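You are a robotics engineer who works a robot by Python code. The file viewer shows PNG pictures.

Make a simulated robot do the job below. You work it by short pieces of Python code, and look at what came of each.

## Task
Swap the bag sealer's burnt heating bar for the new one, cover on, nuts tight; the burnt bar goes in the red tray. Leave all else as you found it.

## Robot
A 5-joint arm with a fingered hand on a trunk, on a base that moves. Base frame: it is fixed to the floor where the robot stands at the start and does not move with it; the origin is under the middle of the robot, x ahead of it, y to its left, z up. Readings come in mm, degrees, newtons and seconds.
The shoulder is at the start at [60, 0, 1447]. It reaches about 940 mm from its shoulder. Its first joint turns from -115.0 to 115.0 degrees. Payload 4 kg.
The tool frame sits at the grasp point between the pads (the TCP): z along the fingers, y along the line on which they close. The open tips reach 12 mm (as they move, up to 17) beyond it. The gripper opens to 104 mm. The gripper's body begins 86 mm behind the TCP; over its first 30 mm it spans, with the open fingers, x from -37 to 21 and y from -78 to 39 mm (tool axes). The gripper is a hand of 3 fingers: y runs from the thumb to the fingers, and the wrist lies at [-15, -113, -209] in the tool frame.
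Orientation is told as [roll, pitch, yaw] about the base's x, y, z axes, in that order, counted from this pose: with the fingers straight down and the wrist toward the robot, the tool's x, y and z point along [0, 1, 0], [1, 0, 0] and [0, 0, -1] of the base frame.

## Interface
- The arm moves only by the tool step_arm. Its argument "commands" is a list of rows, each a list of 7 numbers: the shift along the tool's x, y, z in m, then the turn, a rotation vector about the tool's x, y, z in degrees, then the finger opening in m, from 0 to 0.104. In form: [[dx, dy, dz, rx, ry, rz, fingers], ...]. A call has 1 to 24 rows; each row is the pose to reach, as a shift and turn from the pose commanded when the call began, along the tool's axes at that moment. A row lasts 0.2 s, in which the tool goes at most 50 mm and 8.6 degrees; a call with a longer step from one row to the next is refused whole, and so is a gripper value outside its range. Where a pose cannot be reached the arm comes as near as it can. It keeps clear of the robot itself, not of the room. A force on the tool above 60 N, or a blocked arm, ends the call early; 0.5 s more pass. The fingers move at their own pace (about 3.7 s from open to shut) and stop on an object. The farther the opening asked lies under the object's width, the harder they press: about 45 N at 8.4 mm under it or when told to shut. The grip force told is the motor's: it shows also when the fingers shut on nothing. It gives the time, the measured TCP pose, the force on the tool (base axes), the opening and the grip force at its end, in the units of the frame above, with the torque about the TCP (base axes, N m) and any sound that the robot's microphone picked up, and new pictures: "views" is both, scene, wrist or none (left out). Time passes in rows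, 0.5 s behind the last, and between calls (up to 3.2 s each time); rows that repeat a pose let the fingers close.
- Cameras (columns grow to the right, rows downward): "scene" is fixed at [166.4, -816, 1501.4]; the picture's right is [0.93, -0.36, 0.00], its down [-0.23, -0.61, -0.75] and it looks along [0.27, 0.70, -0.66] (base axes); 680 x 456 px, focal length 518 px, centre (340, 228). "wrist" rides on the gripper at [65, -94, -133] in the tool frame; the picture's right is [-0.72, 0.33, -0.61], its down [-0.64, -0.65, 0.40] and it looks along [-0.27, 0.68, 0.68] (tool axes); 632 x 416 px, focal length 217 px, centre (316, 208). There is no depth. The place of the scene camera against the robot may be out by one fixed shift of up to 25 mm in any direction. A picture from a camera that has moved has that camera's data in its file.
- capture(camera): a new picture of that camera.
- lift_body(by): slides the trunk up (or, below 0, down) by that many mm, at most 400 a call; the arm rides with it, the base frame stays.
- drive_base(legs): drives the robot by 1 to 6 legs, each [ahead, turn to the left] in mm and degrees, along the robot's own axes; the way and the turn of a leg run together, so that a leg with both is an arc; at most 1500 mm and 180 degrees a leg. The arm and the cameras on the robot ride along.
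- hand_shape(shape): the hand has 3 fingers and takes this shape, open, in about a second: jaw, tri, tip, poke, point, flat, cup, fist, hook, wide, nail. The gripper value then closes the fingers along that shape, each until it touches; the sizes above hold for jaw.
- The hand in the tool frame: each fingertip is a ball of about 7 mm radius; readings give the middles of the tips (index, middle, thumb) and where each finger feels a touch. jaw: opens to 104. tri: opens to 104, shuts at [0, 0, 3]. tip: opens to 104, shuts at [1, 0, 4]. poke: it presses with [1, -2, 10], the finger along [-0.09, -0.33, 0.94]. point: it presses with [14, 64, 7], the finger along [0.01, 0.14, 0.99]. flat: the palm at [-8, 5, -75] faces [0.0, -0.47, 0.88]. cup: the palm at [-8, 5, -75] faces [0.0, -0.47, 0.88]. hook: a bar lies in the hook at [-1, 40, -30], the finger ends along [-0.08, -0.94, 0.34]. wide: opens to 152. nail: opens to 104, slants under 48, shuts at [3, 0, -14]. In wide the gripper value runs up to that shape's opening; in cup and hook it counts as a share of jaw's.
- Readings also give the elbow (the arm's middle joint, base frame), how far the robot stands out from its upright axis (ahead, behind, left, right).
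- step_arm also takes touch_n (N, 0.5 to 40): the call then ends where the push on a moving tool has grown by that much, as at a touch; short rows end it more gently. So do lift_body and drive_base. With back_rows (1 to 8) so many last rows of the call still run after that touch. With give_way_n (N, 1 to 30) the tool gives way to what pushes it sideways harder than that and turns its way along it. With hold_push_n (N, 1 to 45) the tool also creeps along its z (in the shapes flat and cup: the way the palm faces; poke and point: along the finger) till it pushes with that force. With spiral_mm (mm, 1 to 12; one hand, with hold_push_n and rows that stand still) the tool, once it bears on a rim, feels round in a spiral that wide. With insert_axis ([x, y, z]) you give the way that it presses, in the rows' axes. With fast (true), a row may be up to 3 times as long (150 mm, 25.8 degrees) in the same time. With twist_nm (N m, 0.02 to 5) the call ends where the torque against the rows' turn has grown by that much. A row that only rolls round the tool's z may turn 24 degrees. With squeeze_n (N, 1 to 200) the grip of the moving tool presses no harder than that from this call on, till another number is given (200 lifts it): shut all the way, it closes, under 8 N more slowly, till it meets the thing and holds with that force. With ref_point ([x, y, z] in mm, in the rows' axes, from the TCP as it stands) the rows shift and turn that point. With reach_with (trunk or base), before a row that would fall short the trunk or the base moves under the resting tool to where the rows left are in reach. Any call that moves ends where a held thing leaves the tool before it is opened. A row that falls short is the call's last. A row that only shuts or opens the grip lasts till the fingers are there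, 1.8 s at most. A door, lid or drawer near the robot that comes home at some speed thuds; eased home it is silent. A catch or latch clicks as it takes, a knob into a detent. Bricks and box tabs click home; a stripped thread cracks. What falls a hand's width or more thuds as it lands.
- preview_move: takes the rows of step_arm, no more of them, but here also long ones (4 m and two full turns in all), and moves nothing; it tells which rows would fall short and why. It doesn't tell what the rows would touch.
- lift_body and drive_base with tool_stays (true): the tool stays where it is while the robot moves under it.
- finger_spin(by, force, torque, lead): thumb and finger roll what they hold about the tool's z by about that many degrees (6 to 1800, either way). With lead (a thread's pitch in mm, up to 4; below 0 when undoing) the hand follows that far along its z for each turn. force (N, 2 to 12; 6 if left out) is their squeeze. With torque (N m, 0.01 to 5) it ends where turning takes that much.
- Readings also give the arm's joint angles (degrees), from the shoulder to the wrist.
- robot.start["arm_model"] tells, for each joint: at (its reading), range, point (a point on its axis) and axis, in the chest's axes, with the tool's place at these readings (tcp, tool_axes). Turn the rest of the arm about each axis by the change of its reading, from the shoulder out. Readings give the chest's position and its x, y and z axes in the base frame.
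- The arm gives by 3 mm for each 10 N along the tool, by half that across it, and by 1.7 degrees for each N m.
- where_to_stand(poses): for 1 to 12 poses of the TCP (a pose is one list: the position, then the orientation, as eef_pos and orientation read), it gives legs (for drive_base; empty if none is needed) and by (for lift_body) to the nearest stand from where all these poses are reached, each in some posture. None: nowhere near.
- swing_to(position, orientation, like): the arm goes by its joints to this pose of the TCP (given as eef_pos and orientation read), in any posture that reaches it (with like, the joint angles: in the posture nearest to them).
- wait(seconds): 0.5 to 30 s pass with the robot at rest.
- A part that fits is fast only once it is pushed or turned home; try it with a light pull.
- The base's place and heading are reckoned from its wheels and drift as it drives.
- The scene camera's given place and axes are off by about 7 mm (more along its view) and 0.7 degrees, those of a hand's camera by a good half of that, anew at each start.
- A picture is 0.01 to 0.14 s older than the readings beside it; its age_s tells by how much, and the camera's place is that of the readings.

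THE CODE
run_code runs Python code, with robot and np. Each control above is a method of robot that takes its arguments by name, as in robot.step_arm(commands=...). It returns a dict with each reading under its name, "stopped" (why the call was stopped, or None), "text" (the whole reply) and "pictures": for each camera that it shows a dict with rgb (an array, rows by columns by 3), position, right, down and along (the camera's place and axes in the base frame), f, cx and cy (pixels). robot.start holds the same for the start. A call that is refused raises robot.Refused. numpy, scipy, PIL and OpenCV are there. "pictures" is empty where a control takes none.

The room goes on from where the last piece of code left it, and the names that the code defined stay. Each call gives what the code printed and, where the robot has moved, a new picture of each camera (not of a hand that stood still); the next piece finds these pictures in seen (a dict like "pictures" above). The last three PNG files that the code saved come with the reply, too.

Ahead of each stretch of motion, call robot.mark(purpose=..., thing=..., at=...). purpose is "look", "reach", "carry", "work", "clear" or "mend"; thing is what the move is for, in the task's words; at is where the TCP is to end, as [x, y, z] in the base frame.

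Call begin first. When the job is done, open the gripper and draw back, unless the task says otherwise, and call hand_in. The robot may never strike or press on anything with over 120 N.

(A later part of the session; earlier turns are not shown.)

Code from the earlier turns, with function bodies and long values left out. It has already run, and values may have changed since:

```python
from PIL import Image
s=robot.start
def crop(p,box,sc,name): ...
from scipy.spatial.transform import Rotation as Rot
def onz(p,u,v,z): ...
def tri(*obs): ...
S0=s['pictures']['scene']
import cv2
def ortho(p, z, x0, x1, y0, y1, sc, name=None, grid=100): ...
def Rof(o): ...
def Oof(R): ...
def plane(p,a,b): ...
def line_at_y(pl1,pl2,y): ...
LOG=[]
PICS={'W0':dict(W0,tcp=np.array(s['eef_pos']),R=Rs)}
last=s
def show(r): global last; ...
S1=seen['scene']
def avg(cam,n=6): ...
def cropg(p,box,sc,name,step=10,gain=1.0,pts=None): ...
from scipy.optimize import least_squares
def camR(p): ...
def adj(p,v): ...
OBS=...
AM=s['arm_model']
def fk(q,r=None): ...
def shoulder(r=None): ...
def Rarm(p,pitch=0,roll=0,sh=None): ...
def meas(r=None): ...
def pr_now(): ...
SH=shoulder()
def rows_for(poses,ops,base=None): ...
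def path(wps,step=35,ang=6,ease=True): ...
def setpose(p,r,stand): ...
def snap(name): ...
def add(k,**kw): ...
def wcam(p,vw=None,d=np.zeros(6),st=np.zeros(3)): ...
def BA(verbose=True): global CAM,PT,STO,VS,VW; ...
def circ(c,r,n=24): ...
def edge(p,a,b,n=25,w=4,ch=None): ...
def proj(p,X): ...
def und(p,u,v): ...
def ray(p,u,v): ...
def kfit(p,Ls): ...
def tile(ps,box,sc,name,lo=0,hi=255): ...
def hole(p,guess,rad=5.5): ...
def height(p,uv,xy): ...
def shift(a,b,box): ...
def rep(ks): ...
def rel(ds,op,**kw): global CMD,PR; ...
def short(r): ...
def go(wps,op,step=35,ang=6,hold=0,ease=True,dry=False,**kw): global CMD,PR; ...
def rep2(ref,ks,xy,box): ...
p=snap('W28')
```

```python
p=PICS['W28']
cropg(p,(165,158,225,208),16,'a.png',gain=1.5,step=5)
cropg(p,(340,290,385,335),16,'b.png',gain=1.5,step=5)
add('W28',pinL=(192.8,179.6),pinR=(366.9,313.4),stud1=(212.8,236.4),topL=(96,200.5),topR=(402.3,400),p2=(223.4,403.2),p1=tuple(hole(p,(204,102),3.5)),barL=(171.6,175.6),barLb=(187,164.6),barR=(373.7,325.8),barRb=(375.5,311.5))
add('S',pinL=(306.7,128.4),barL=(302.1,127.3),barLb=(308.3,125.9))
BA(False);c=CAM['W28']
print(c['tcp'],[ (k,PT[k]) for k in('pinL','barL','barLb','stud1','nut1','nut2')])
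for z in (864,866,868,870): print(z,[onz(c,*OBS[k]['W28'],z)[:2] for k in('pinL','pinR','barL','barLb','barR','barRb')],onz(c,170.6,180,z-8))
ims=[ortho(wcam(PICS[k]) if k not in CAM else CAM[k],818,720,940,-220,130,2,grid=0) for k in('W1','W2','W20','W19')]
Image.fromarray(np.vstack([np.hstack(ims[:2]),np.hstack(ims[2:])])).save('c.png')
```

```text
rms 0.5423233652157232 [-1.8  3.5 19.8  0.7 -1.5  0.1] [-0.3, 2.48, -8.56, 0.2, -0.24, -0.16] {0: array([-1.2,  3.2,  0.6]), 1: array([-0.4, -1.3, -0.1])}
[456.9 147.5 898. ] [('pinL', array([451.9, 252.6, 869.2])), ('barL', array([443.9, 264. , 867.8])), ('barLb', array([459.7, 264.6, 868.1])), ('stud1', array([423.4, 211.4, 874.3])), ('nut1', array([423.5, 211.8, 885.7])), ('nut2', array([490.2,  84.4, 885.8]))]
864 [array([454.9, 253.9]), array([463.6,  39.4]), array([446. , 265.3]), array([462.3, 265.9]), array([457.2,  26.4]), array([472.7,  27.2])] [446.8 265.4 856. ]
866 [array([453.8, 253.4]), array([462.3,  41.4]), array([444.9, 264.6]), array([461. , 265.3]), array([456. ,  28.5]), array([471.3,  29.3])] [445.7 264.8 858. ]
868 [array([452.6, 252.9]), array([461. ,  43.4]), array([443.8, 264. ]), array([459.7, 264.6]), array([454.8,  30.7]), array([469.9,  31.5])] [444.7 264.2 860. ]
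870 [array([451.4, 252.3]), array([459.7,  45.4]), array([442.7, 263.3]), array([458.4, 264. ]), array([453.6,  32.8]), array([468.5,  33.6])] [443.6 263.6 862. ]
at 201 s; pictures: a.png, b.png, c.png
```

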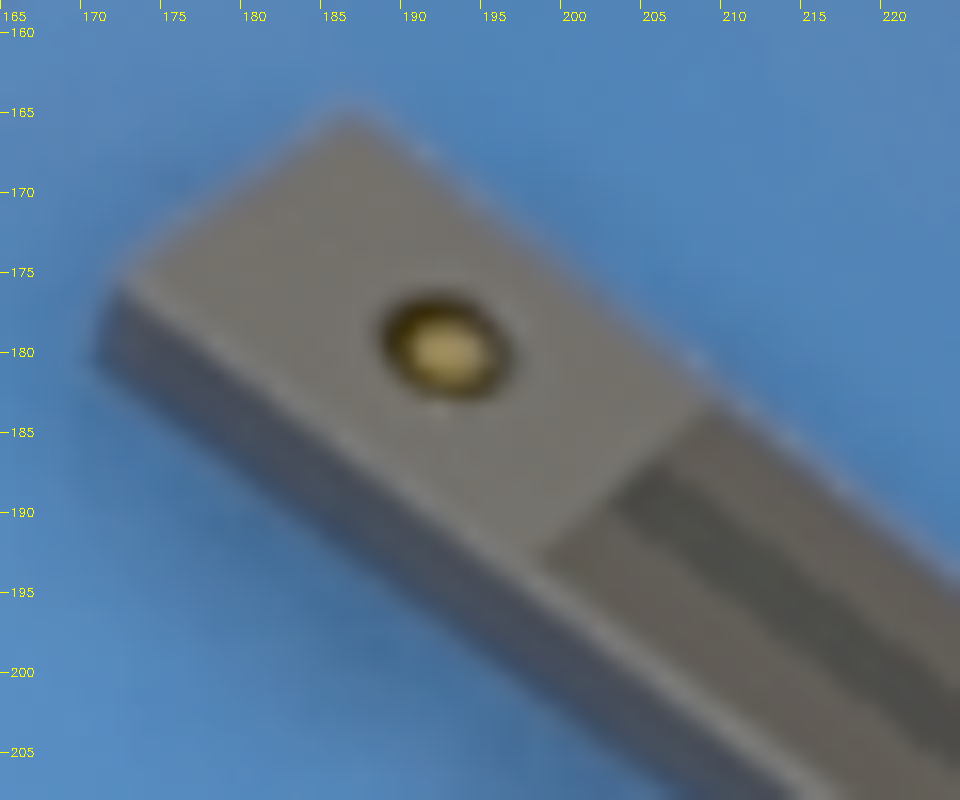

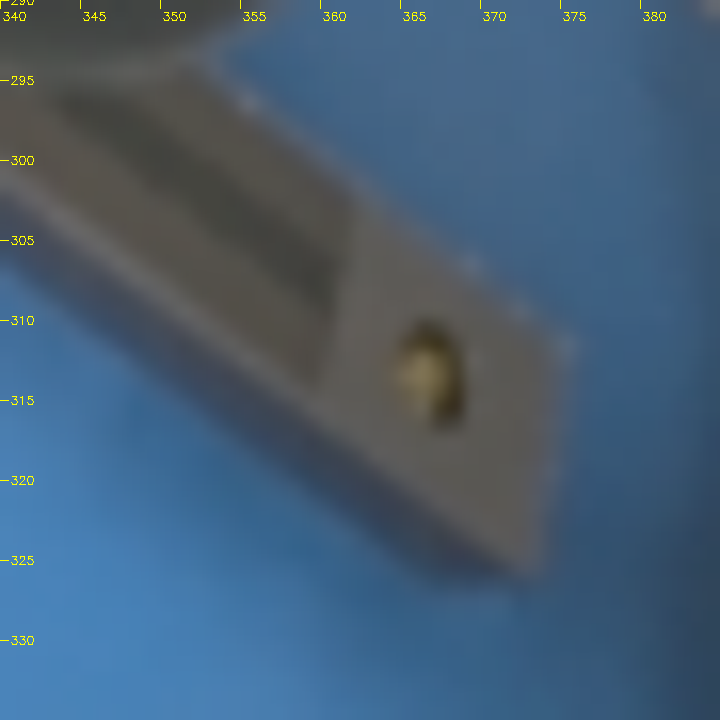

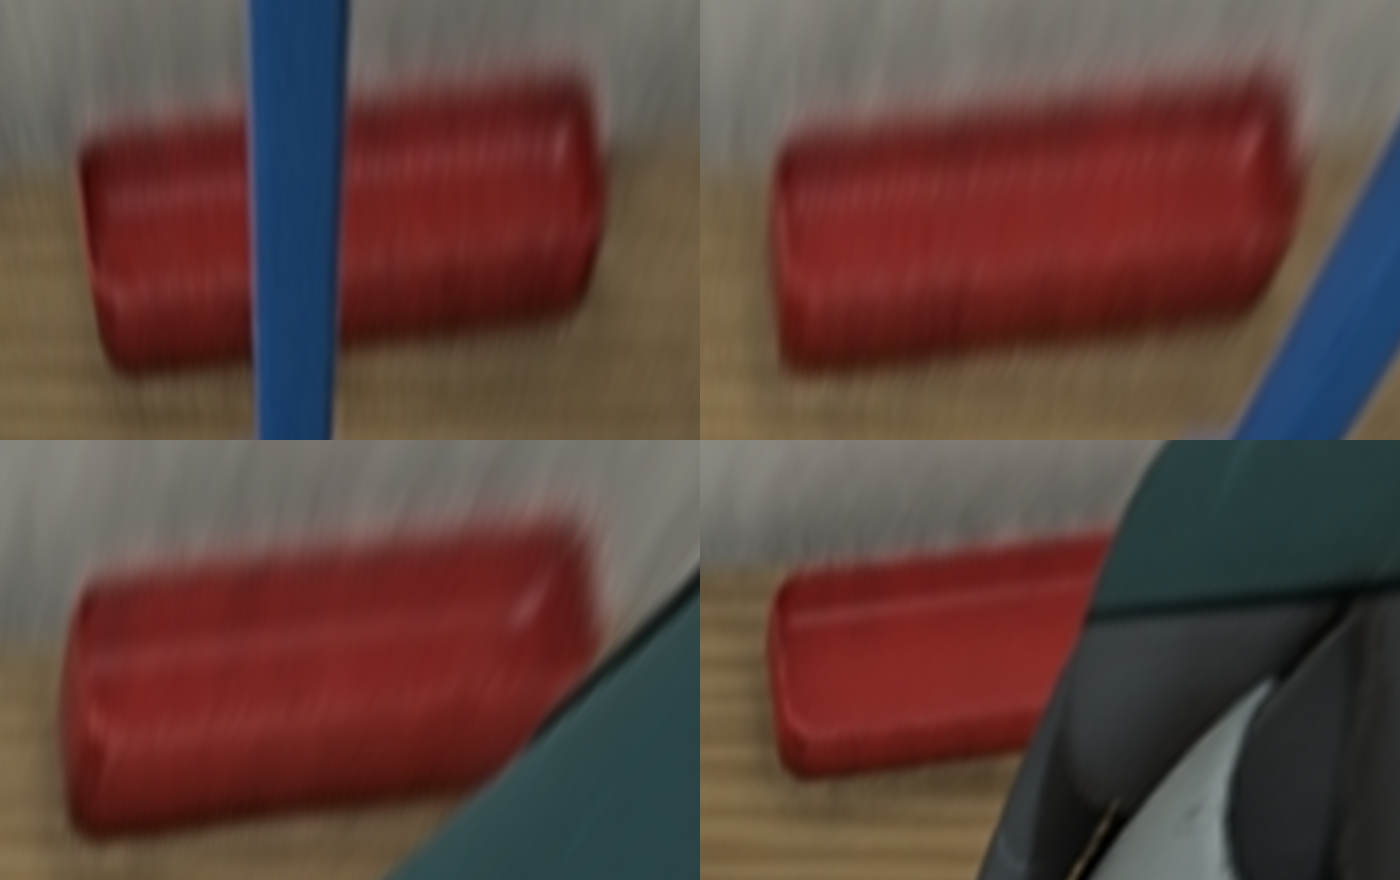

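```python
Sa=avg('scene',12);Sc=dict(adj(S0,VS),rgb=Sa['rgb'])
cropg(Sa,(620,335,680,430),11,'a.png',gain=1.5,step=10)
ortho(Sc,812,660,880,-680,-470,4.5,'b.png',grid=20)
print('board',PT['bdBL'],PT['bdTL'],onz(Sc,640,427,801),tri((CAM['W1'],382,290),(CAM['W2'],410.5,303)))
print('lever top',tri((Sc,345,36),(CAM['W2'],413,72)),tri((Sc,368.5,39),(CAM['W2'],436,85)),tri((Sc,346,82),(CAM['W2'],400,124)))
c=wcam(PICS['W20'])
print('leg',onz(c,162,306,0),onz(Sc,303,387,0),'base edge',[onz(c,*q,60) for q in [(135,317),(165,345),(186,413)]])
print('table end',tri((CAM['W1'],448,345),(CAM['W2'],465.5,351)))
cropg(PICS['W20'],(0,130,480,416),2.8,'c.png',gain=1.4,step=20)
```

```text
board [ 460.3 -181.3  804.6] [ 610.6 -174.5 1065.4] [ 673.9 -593.2  801. ] (array([ 489.8, -612.3,  804.7]), [1.1, 1.1])
lever top (array([ 459.7,   -5.8, 1170.6]), [4.3, 4.3]) (array([ 476.1,  -61.9, 1189. ]), [2.1, 2.1]) (array([ 446.3,  -41.6, 1111. ]), [1.6, 1.6])
leg [362.2 159.    0. ] [350.5 139.5   0. ] base edge [array([301.2, 201.6,  60. ]), array([273.5,  82.2,  60. ]), array([158.8, -79.6,  60. ])]
table end (array([ 386.2, -963.9,  782.9]), [2.7, 2.7])
at 201 s; pictures: a.png, b.png, c.png
```

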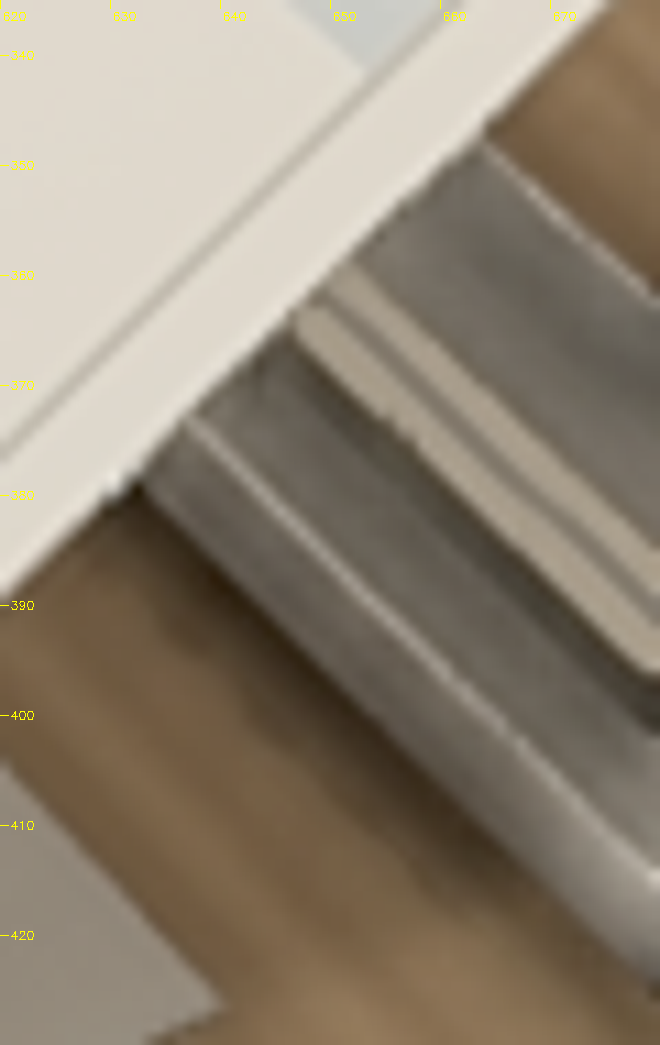

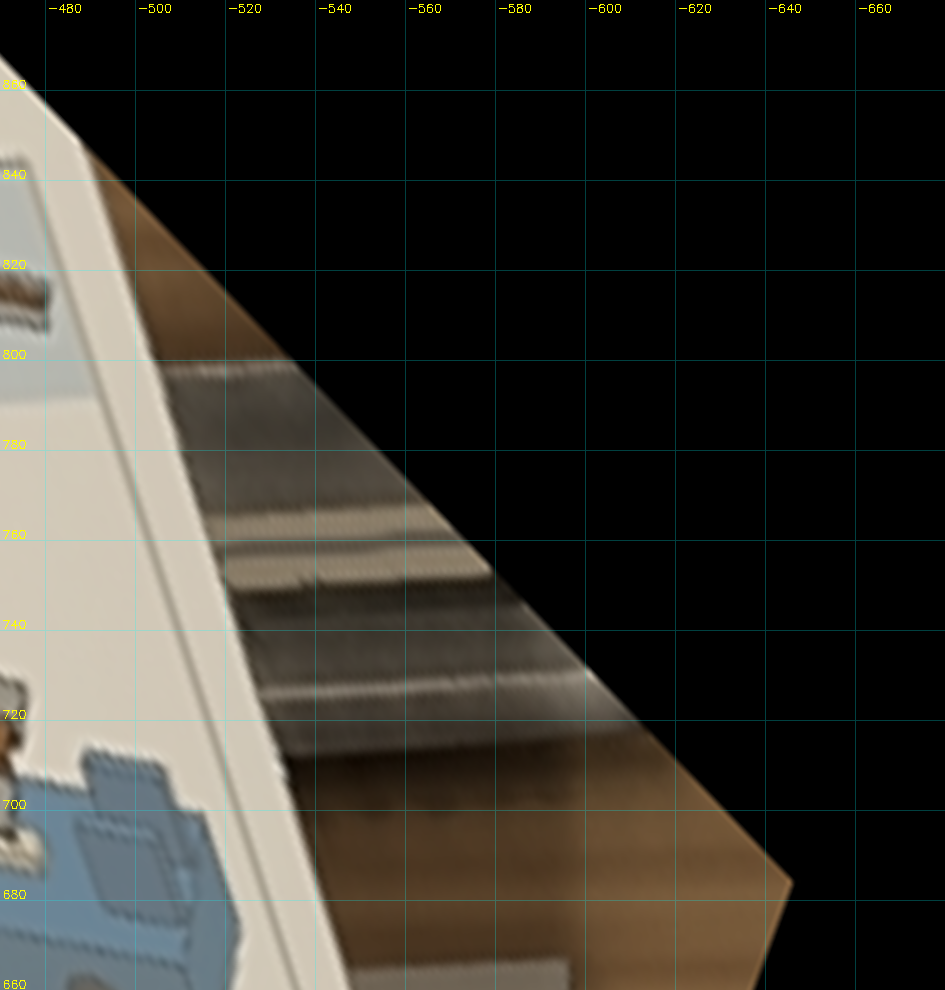

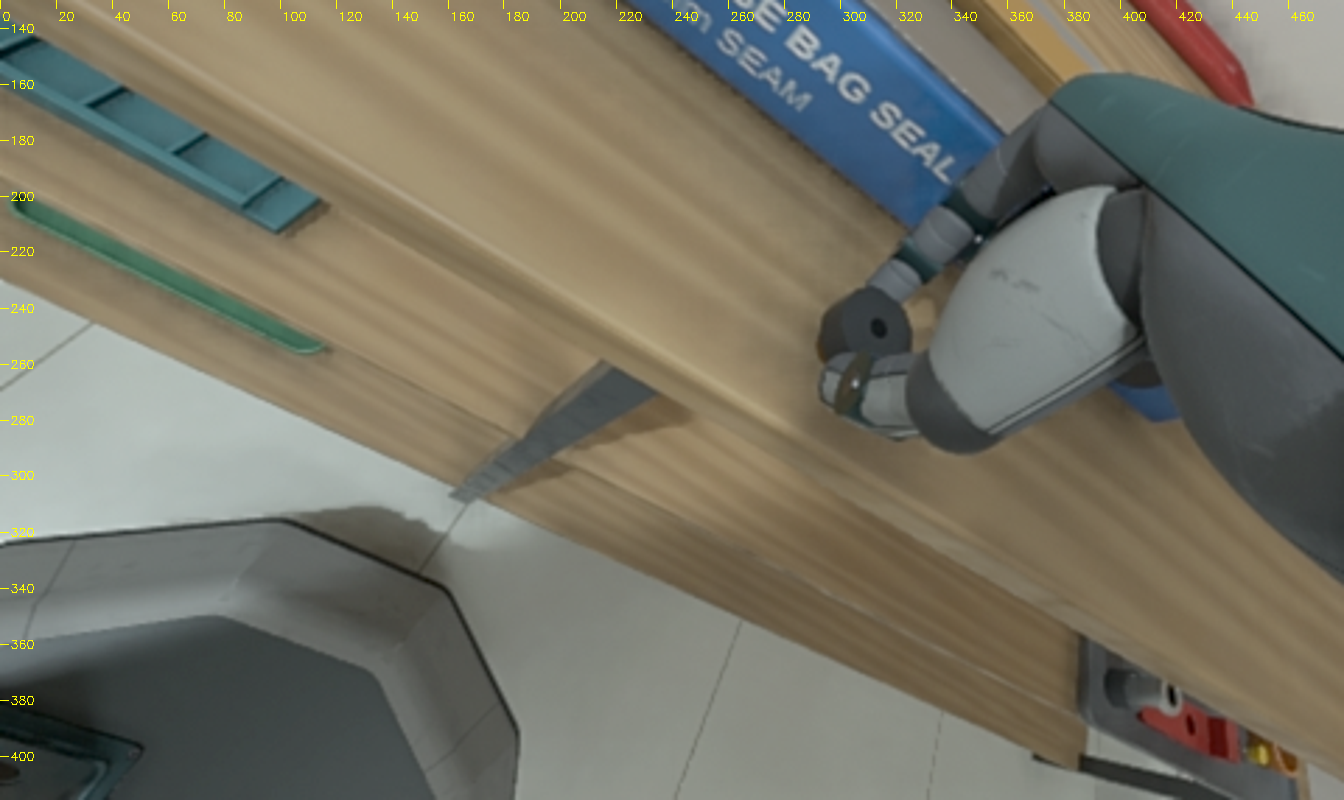

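```python
robot.mark(purpose='reach',thing='burnt heating bar',at=[457,146,862])
r=show(robot.hand_shape(shape='nail'))
r=rel([[0,-2*t,-12*t] for t in np.linspace(1/11,1,11)],28)
p=snap('W29')
cropg(p,(270,190,370,300),9,'a.png',gain=1.4)
cropg(p['scene'],(285,105,355,175),13,'b.png',gain=1.4)
```

```text
{'stopped': None, 'time': 201.8, 'eef_pos': [456.1, 147.4, 897.4], 'orientation': [-0.1, -0.1, 1.7], 'contact_force': [-0.3, -0.3, -0.1], 'torque': [0.0, 0.01, 0.0], 'opening': 97.3, 'grasp_force': 0.1, 'fingertips': [[0.1, 58.6, 2.5], [-8.3, -4.4, -43.3], [-0.5, -57.8, 2.4]], 'joint angles': [-89.6, 80.9, 0.0, 104.1, 0.0, -42.1, 0.0], 'robot x, y, heading': [-4.9, 178.8, -88.0], 'chest position': [-5.4, 179.9, 1446.9]}
{'stopped': None, 'time': 204.5, 'eef_pos': [457.5, 146.6, 886.5], 'orientation': [-0.2, -0.1, 1.7], 'contact_force': [0.6, -0.3, 0.6], 'torque': [0.02, 0.01, 0.01], 'opening': 27.3, 'grasp_force': 0.0, 'fingertips': [[2.5, 21.2, -14.9], [-8.7, -3.8, -48.5], [1.9, -23.0, -15.7]], 'joint angles': [-89.5, 82.8, 0.0, 102.3, 0.0, -42.2, -0.1], 'robot x, y, heading': [-4.9, 178.8, -88.0], 'chest position': [-5.4, 179.9, 1446.9]}
    {"joints allow a turn about the tool's z of": [0.0, 0.0]}
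   meas [457.2 147.1 886.7]
at 205 s; pictures: scene, wrist, a.png, b.png
```

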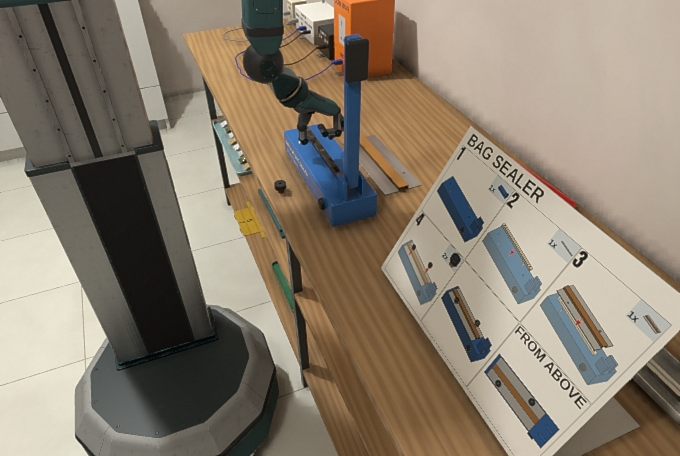

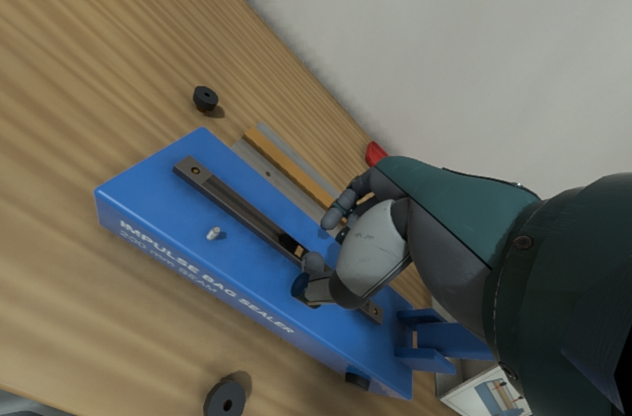

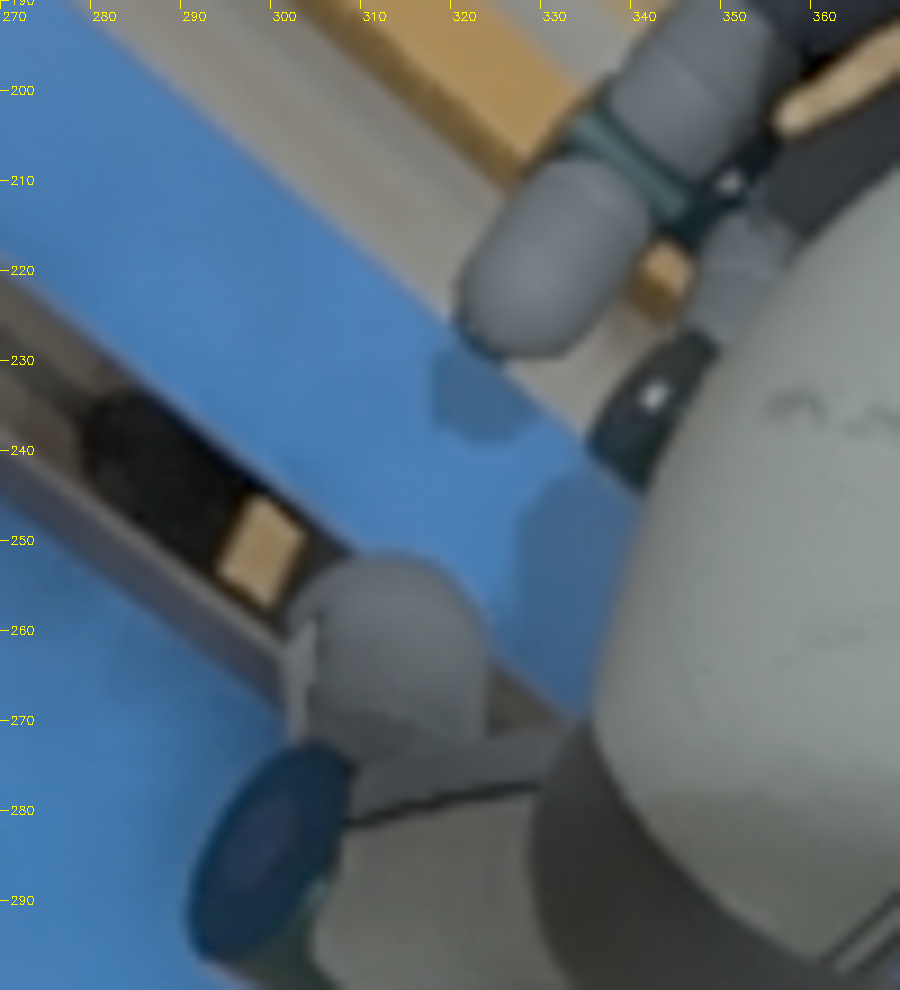

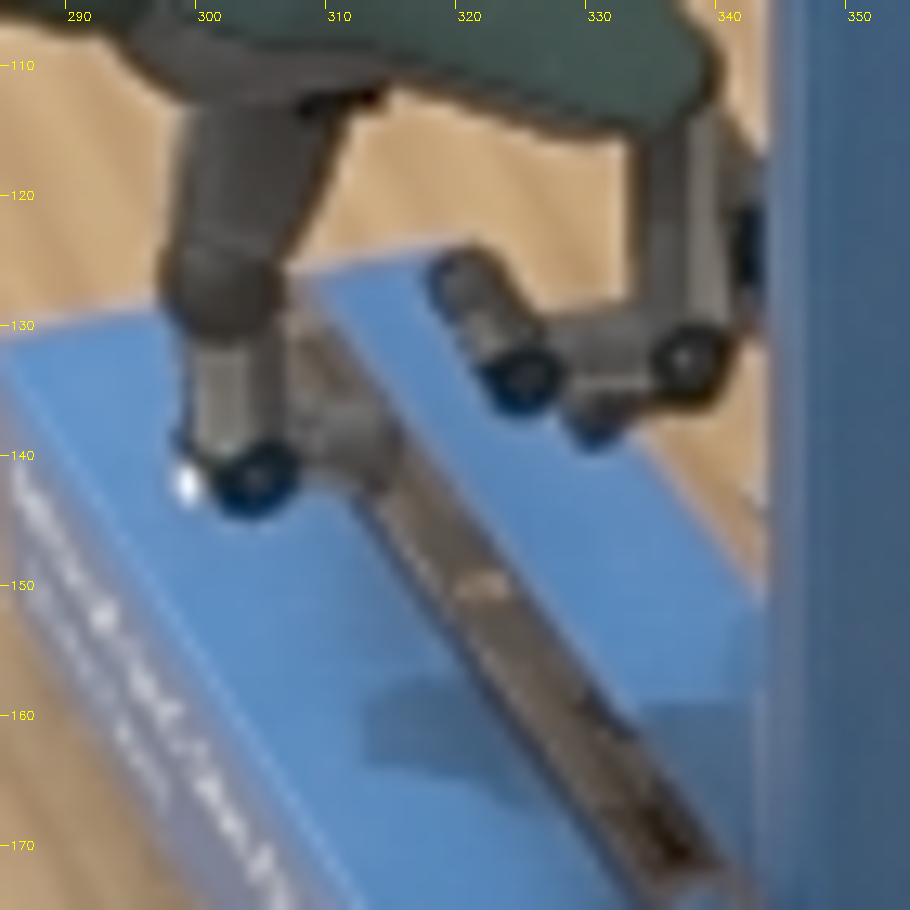

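```python
robot.mark(purpose='reach',thing='burnt heating bar',at=[457,149,872])
r=show(robot.hand_shape(shape='jaw'))
r=rel([[-.2*t,1.6*t,-8*t] for t in np.linspace(1/10,1,10)],27)
r=rel([[0,0,-z] for z in np.arange(1.5,12,1.5)],27,touch_n=2)
r=rel([[0,0,0]]*4,0,squeeze_n=12,hold_push_n=4)
p=snap('W30');BAR0=meas()
cropg(p,(270,190,370,300),9,'a.png',gain=1.4)
cropg(p['scene'],(285,105,355,175),13,'b.png',gain=1.4)
```

```text
{'stopped': None, 'time': 205.4, 'eef_pos': [457.7, 146.5, 886.7], 'orientation': [-0.2, -0.1, 1.7], 'contact_force': [0.0, 0.6, -0.5], 'torque': [-0.03, 0.0, -0.02], 'opening': 95.9, 'grasp_force': 0.1, 'fingertips': [[6.0, 55.9, 4.3], [-11.2, 54.0, 4.5], [1.4, -57.0, 2.7]], 'joint angles': [-89.5, 82.8, 0.0, 102.3, 0.0, -42.2, -0.1], 'robot x, y, heading': [-4.9, 178.8, -88.0], 'chest position': [-5.4, 179.9, 1446.9]}
{'stopped': None, 'time': 209.4, 'eef_pos': [455.6, 148.3, 879.1], 'orientation': [-0.1, -0.1, 1.6], 'contact_force': [-0.5, 0.0, 0.4], 'torque': [0.01, 0.05, -0.04], 'opening': 28.7, 'grasp_force': 0.1, 'fingertips': [[6.6, 19.5, 4.4], [-11.0, 21.7, 2.9], [-0.2, -23.2, 2.7]], 'joint angles': [-89.6, 84.2, 0.0, 101.0, 0.0, -42.2, 0.0], 'robot x, y, heading': [-4.9, 178.8, -88.0], 'chest position': [-5.4, 179.9, 1446.9]}
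    {"joints allow a turn about the tool's z of": [0.0, 0.0]}
   meas [455.7 148.4 878.7]
{'stopped': "stopped in row 6: the force on the tool changed by as much as was asked; the commanded pose now lies on the row's line, as far along as the tool got", 'time': 211.2, 'eef_pos': [457.1, 146.9, 871.8], 'orientation': [-0.1, -0.2, 1.6], 'contact_force': [-0.6, -0.3, -0.2], 'torque': [-0.01, 0.04, -0.04], 'opening': 28.6, 'grasp_force': 0.1, 'fingertips': [[6.6, 19.5, 4.4], [-11.0, 21.7, 2.9], [-0.2, -23.2, 2.7]], 'joint angles': [-89.6, 85.3, 0.0, 99.8, 0.0, -42.1, -0.1], 'robot x, y, heading': [-4.9, 178.8, -88.0], 'chest position': [-5.5, 179.8, 1446.9]}
    {"joints allow a turn about the tool's z of": [0.0, 0.0], 'stopped in row 6': "the force on the tool changed by as much as was asked; the commanded pose now lies on the row's line, as far along as the tool got"}
   meas [456.7 147.7 871.8]
{'stopped': None, 'time': 213.8, 'eef_pos': [457.0, 148.2, 871.7], 'orientation': [-0.1, -0.2, 1.6], 'contact_force': [-0.8, -0.7, 2.9], 'torque': [0.0, -0.01, 0.0], 'opening': 14.6, 'grasp_force': 11.5, 'fingertips': [[6.2, 11.5, 3.3], [-11.0, 12.8, 3.2], [0.2, -12.9, 1.7]], 'joint angles': [-89.6, 85.4, 0.0, 99.7, 0.0, -42.2, 0.0], 'robot x, y, heading': [-4.9, 178.8, -88.0], 'chest position': [-5.8, 179.9, 1446.9]}
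    {'mean force': [-0.44, 0.53, 4.03], 'touch': [[5.5, 8.1, 4.1], [-10.9, 7.9, 3.2], [0.6, -9.1, 3.9]], "joints allow a turn about the tool's z of": [0.0, 0.0]}
   meas [456.7 148.4 871.6]
at 214 s; pictures: scene, wrist, a.png, b.png
```

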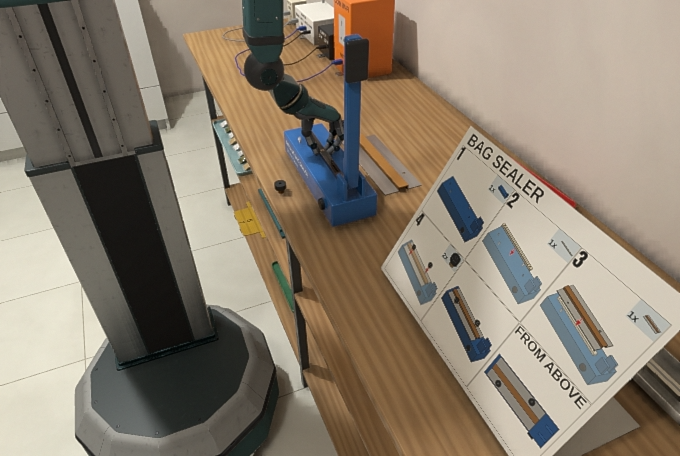

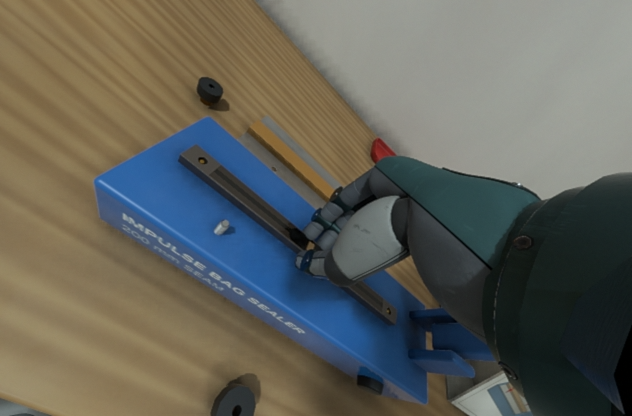

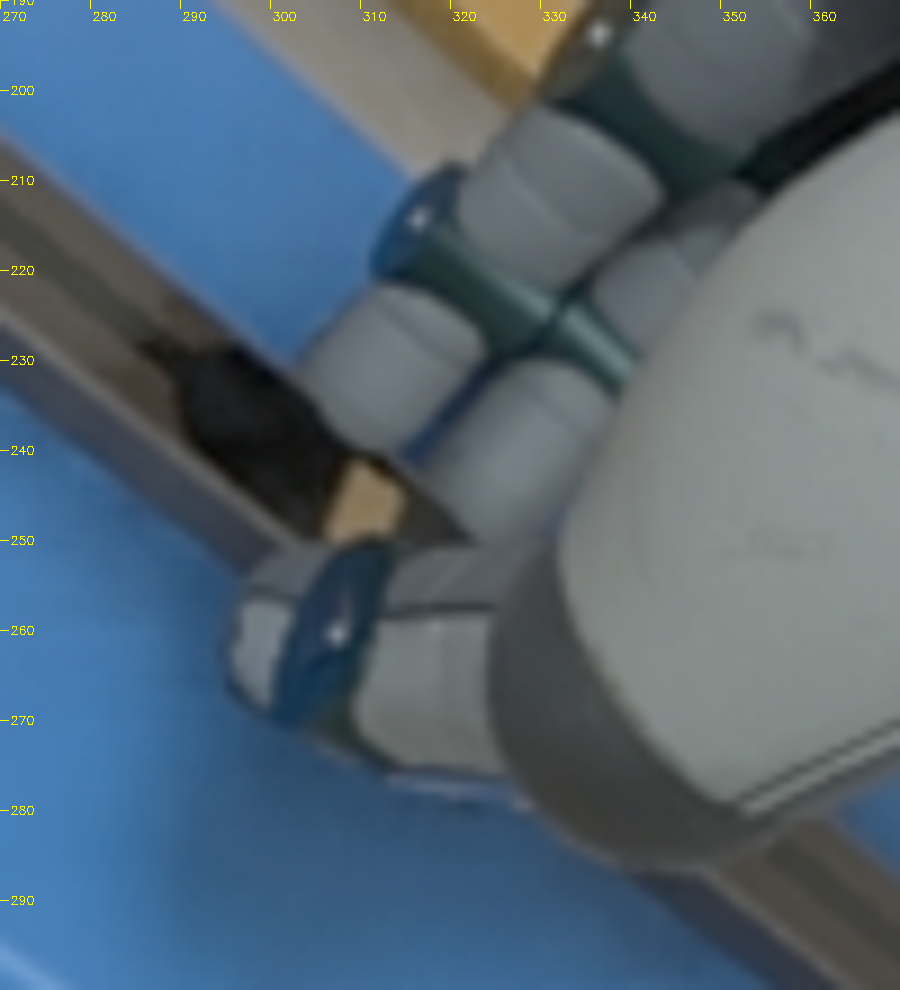

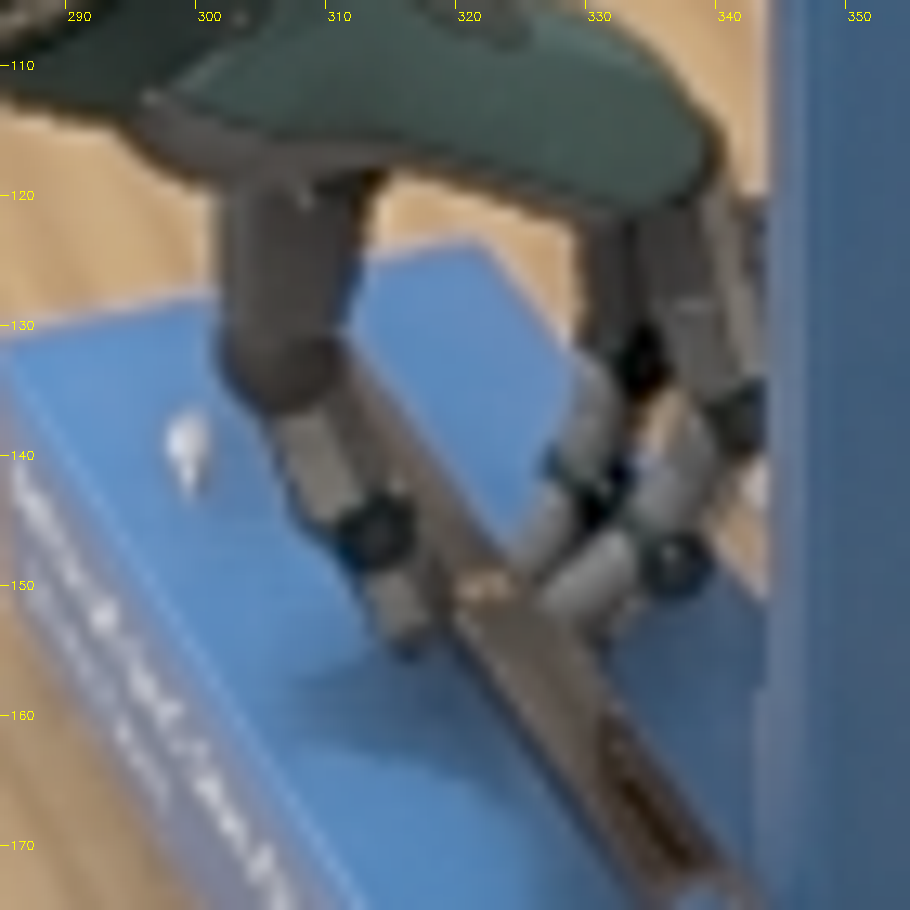

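```python
robot.mark(purpose='carry',thing='burnt heating bar',at=[848,-39,815])
r=rel([[0,0,z] for z in (2,4,7,10,14,20,28)],0,touch_n=12)
p=snap('W31')
tile([PICS['W30'],p],(160,130,420,340),2.7,'a.png',0,200)
cropg(p['scene'],(285,105,355,185),12,'b.png',gain=1.4)
```

```text
{'stopped': None, 'time': 215.8, 'eef_pos': [456.2, 147.1, 897.4], 'orientation': [-0.1, -0.2, 1.6], 'contact_force': [-1.3, -0.8, 0.0], 'torque': [-0.01, 0.04, 0.0], 'opening': 14.5, 'grasp_force': 12.4, 'fingertips': [[5.9, 11.6, 3.6], [-11.0, 12.8, 3.2], [0.2, -12.9, 1.7]], 'joint angles': [-89.6, 81.0, 0.0, 104.1, 0.0, -42.2, 0.0], 'robot x, y, heading': [-4.9, 178.8, -88.0], 'chest position': [-5.3, 179.9, 1446.9]}
    {'touch': [[6.2, 7.5, 3.3], [-10.7, 7.9, 3.1], [-0.2, -7.8, 3.7]], "joints allow a turn about the tool's z of": [0.0, 0.0]}
   meas [456.4 147.8 897.5]
at 216 s; pictures: scene, wrist, a.png, b.png
```

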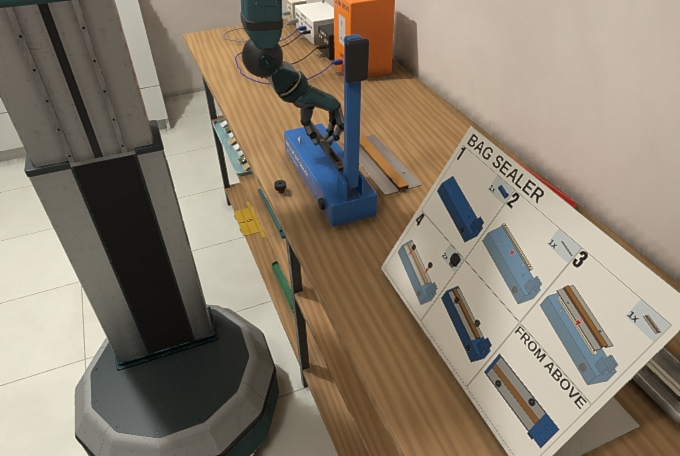

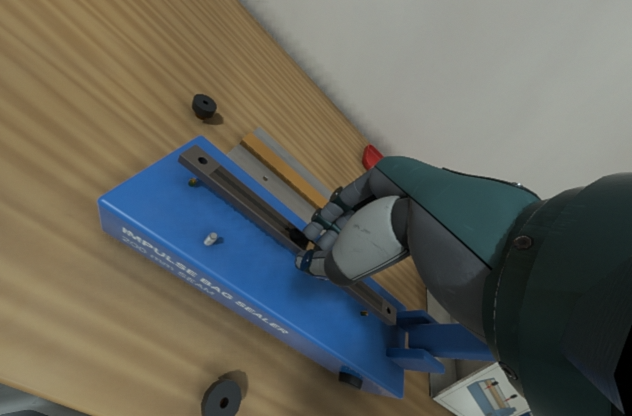

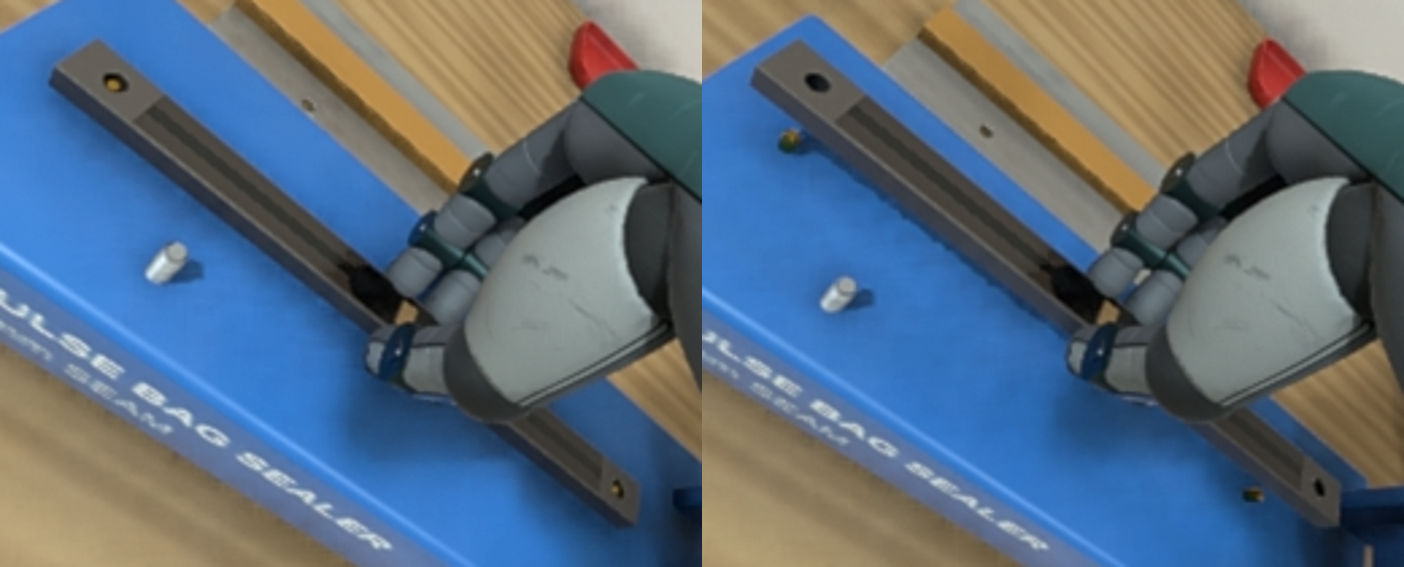

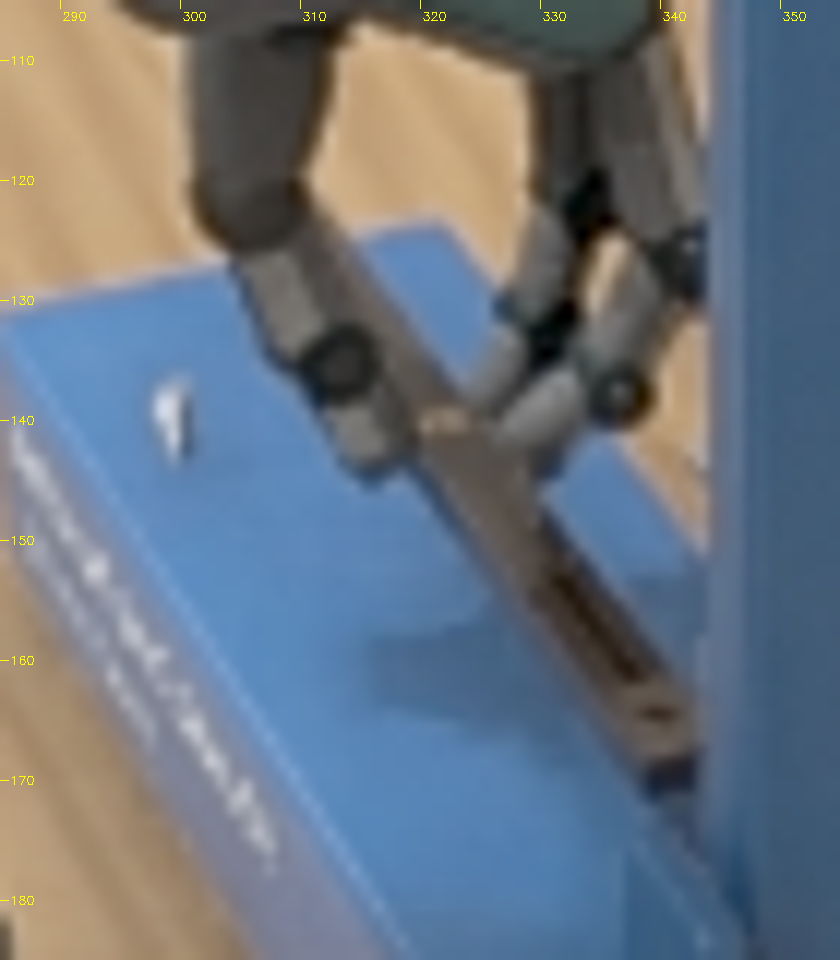

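```python
def ik(p,R,r,q0=None):
    q0=np.array(q0 if q0 is not None else last['joint angles'],float);idx=[0,1,3,5,6]
    def f(x):
        q=q0.copy();q[idx]=x;a=fk(q,r);return np.r_[a[0]-p,300*Rot.from_matrix(a[1]@R.T).as_rotvec()]
    lo,hi=np.array(AM['range'])[idx].T;o=least_squares(f,np.clip(q0[idx],lo+.1,hi-.1),bounds=(lo,hi));q=q0.copy();q[idx]=o.x;return q,np.linalg.norm(o.fun)
def stand(x,y,h,z):
    a=np.radians(h);return {'chest position':[x,y,z],'chest axes':[[np.cos(a),np.sin(a),0],[-np.sin(a),np.cos(a),0],[0,0,1]]}
def grid3(o,a,b,c=None,d=8):
    ax=[np.array(v,float) for v in (a,b,c) if v is not None];g=np.meshgrid(*[np.linspace(0,1,max(2,int(np.linalg.norm(v)/d)+1)) for v in ax])
    return np.array(o)+sum(t.reshape(-1,1)*v for t,v in zip(g,ax))
from scipy.spatial import cKDTree
OB={'lever':cKDTree(np.r_[grid3([450,-35,860],[30,0,0],[0,42,0],[0,0,325]),grid3([446,-52,1075],[40,0,0],[0,20,0],[0,0,110])]),
'board':cKDTree(grid3([461,-178,802],[20,-430,0],[153,6,266],[5,0,-3]))}
def seg(a,b,r0,r1,n=14): return [(np.array(a)+(np.array(b)-a)*t,r0+(r1-r0)*t) for t in np.linspace(0,1,n)]
def body(q,r,bar=None):
    p,R,J=fk(q,r);T=lambda v:p+R@np.array(v,float)
    B={'upper':seg(J[1],J[3],70,65),'fore':seg(J[3],J[4],60,45)+seg(J[4],J[5],45,42),'hand':seg(J[5],T([-12,-55,-130]),40,33)+seg(T([-10,-40,-110]),T([-4,22,-75]),32,25)+seg(T([-3,22,-75]),T([-3,15,-10]),22,18)+seg(T([0,-38,-70]),T([0,-15,0]),18,9),'cam':[(T([65,-94,-133]),24)]}
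    if bar is not None: B['bar']=seg(T(bar[0]),T(bar[1]),9,9)
    return B
def clear(q,r,bar=None):
    return {o:min((round(float(t.query(c)[0]-rad)),k) for k,L in body(q,r,bar).items() for c,rad in L) for o,t in OB.items()}
BAR=([117,0,8],[-117,0,8])
for L in (310,325,340):
  for pit,zs in((-16,1040),(-18,1080),(-22,1130)):
    st=stand(-5.4+.0364*L,179.9-L,-87.92,zs);P_=np.array([853,-38,817.]);R=Rarm(P_,pit,0,shoulder(st));q,e=ik(P_,R,st)
    print(L,pit,zs,Oof(R),q,round(e,1),clear(q,st,BAR))
im=S1['rgb'].copy();Sc=adj(S0,VS)
def draw(im,q,r):
    im=cv2.resize(im,None,fx=2,fy=2)
    for k,L in body(q,r).items():
        for c,rad in L[::2]:
            u=proj(Sc,c)*2;cv2.circle(im,(int(u[0]),int(u[1])),int(2*rad*518/((c-Sc['position'])@Sc['along'])),(255,255,0),1)
    return im[:500,:700]
Image.fromarray(np.hstack([draw(S0['rgb'],s['joint angles'],s),draw(S1['rgb'],LOG[0]['joint angles'],LOG[0])])).save('a.png')
```

```text
310 -16 1040 [  0.  -16.    9.2] [-97.1  81.8   0.   24.7   0.   20.5  -0. ] 0.0 {'lever': (22, 'fore'), 'board': (32, 'fore')}
310 -18 1080 [  0.  -18.    9.2] [-97.1  85.1   0.   25.8   0.   14.2  -0. ] 0.0 {'lever': (19, 'fore'), 'board': (33, 'fore')}
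310 -22 1130 [ -0.  -22.    9.2] [-97.1  91.    0.   24.4   0.    5.6  -0. ] 0.0 {'lever': (18, 'fore'), 'board': (32, 'fore')}
325 -16 1040 [  0.  -16.   10.2] [-98.1  83.9   0.   20.6   0.   22.5  -0. ] 0.0 {'lever': (31, 'fore'), 'board': (27, 'fore')}
325 -18 1080 [ -0.  -18.   10.2] [-98.1  86.9   0.   22.2   0.   15.9  -0. ] 0.0 {'lever': (27, 'fore'), 'board': (27, 'fore')}
325 -22 1130 [ -0.  -22.   10.2] [-98.1  93.1   0.   20.3   0.    7.7  -0. ] 0.0 {'lever': (27, 'fore'), 'board': (27, 'fore')}
340 -16 1040 [  0.  -16.   11.2] [-99.1  88.1   0.   12.3   0.   26.5  -0. ] 0.6 {'lever': (45, 'fore'), 'board': (21, 'fore')}
340 -18 1080 [  0.  -18.   11.2] [-99.1  90.8   0.   14.4   0.   19.8  -0. ] 0.0 {'lever': (39, 'fore'), 'board': (22, 'fore')}
340 -22 1130 [  0.  -22.   11.2] [-99.1  97.1   0.   12.3   0.   11.5  -0. ] 0.7 {'lever': (39, 'fore'), 'board': (21, 'fore')}
at 216 s; pictures: a.png
```

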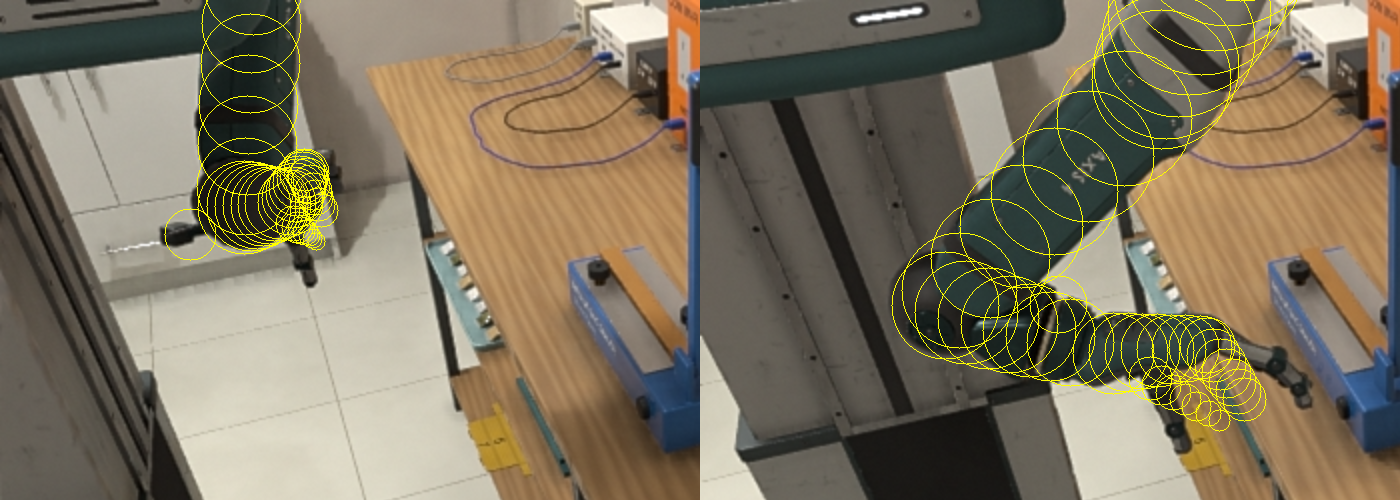

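```python
HOME=dict(last);SH_HOME=SH.copy()
r=go([[500,185,1000],[639,250.5,1235]],0,step=42)
p=snap('W32');print(shift(PICS['W31'],p,(192,150,222,178)),shift(PICS['W31'],p,(383,304,394,317)))
r=show(robot.drive_base(legs=[[325,0]]))
STAND=3;SH=shoulder();CMD=meas();PR=pr_now();print(SH,CMD[0],PR)
p=snap('W33');print(shift(PICS['W31'],p,(192,150,222,178)))
crop(p,(0,0,632,416),2,'a.png')
```

```text
{'stopped': None, 'time': 218.4, 'eef_pos': [638.8, 248.1, 1233.1], 'orientation': [0.0, 0.0, 10.2], 'contact_force': [-0.8, -0.2, -0.6], 'torque': [-0.02, 0.01, -0.01], 'opening': 14.0, 'grasp_force': 12.1, 'fingertips': [[6.5, 12.3, 2.3], [-11.0, 12.8, 3.2], [0.1, -13.7, 1.6]], 'joint angles': [-98.0, 43.9, 0.0, 90.7, 0.0, 8.4, 0.0], 'robot x, y, heading': [-4.9, 178.8, -88.0], 'chest position': [-5.3, 179.9, 1446.9]}
    {'touch': [[6.0, 8.7, 3.4], [-10.8, 7.9, 2.6], [0.3, -7.8, 3.4]], "joints allow a turn about the tool's z of": [0.0, 0.0]}
   rows 11 meas [ 638.6  248.7 1233.6] aim [ 639.   250.5 1235. ] [ 0.   0.  10.2]
[ 2.2 -0.1] [-0.1  2.8]
{'stopped': None, 'time': 220.6, 'eef_pos': [650.2, -72.1, 1233.0], 'orientation': [0.0, 0.0, 9.8], 'contact_force': [0.2, -0.2, -0.8], 'torque': [-0.02, 0.01, -0.02], 'opening': 13.9, 'grasp_force': 12.0, 'fingertips': [[6.5, 12.3, 2.3], [-11.0, 12.8, 3.2], [0.1, -13.7, 1.6]], 'joint angles': [-98.0, 44.0, 0.0, 90.6, 0.0, 8.4, 0.0], 'robot x, y, heading': [5.6, -140.7, -87.9], 'chest position': [6.5, -140.1, 1447.1]}
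    {'touch': [[5.9, 8.3, 3.8], [-12.0, 7.8, 3.4], [0.0, -8.4, 3.0]]}
[   8.5 -200.1 1447.2] [ 650.5  -72.3 1233.4] (np.float64(0.00686449963595237), 0.0)
[-1.3 -0.9]
at 221 s; pictures: scene, wrist, a.png
```

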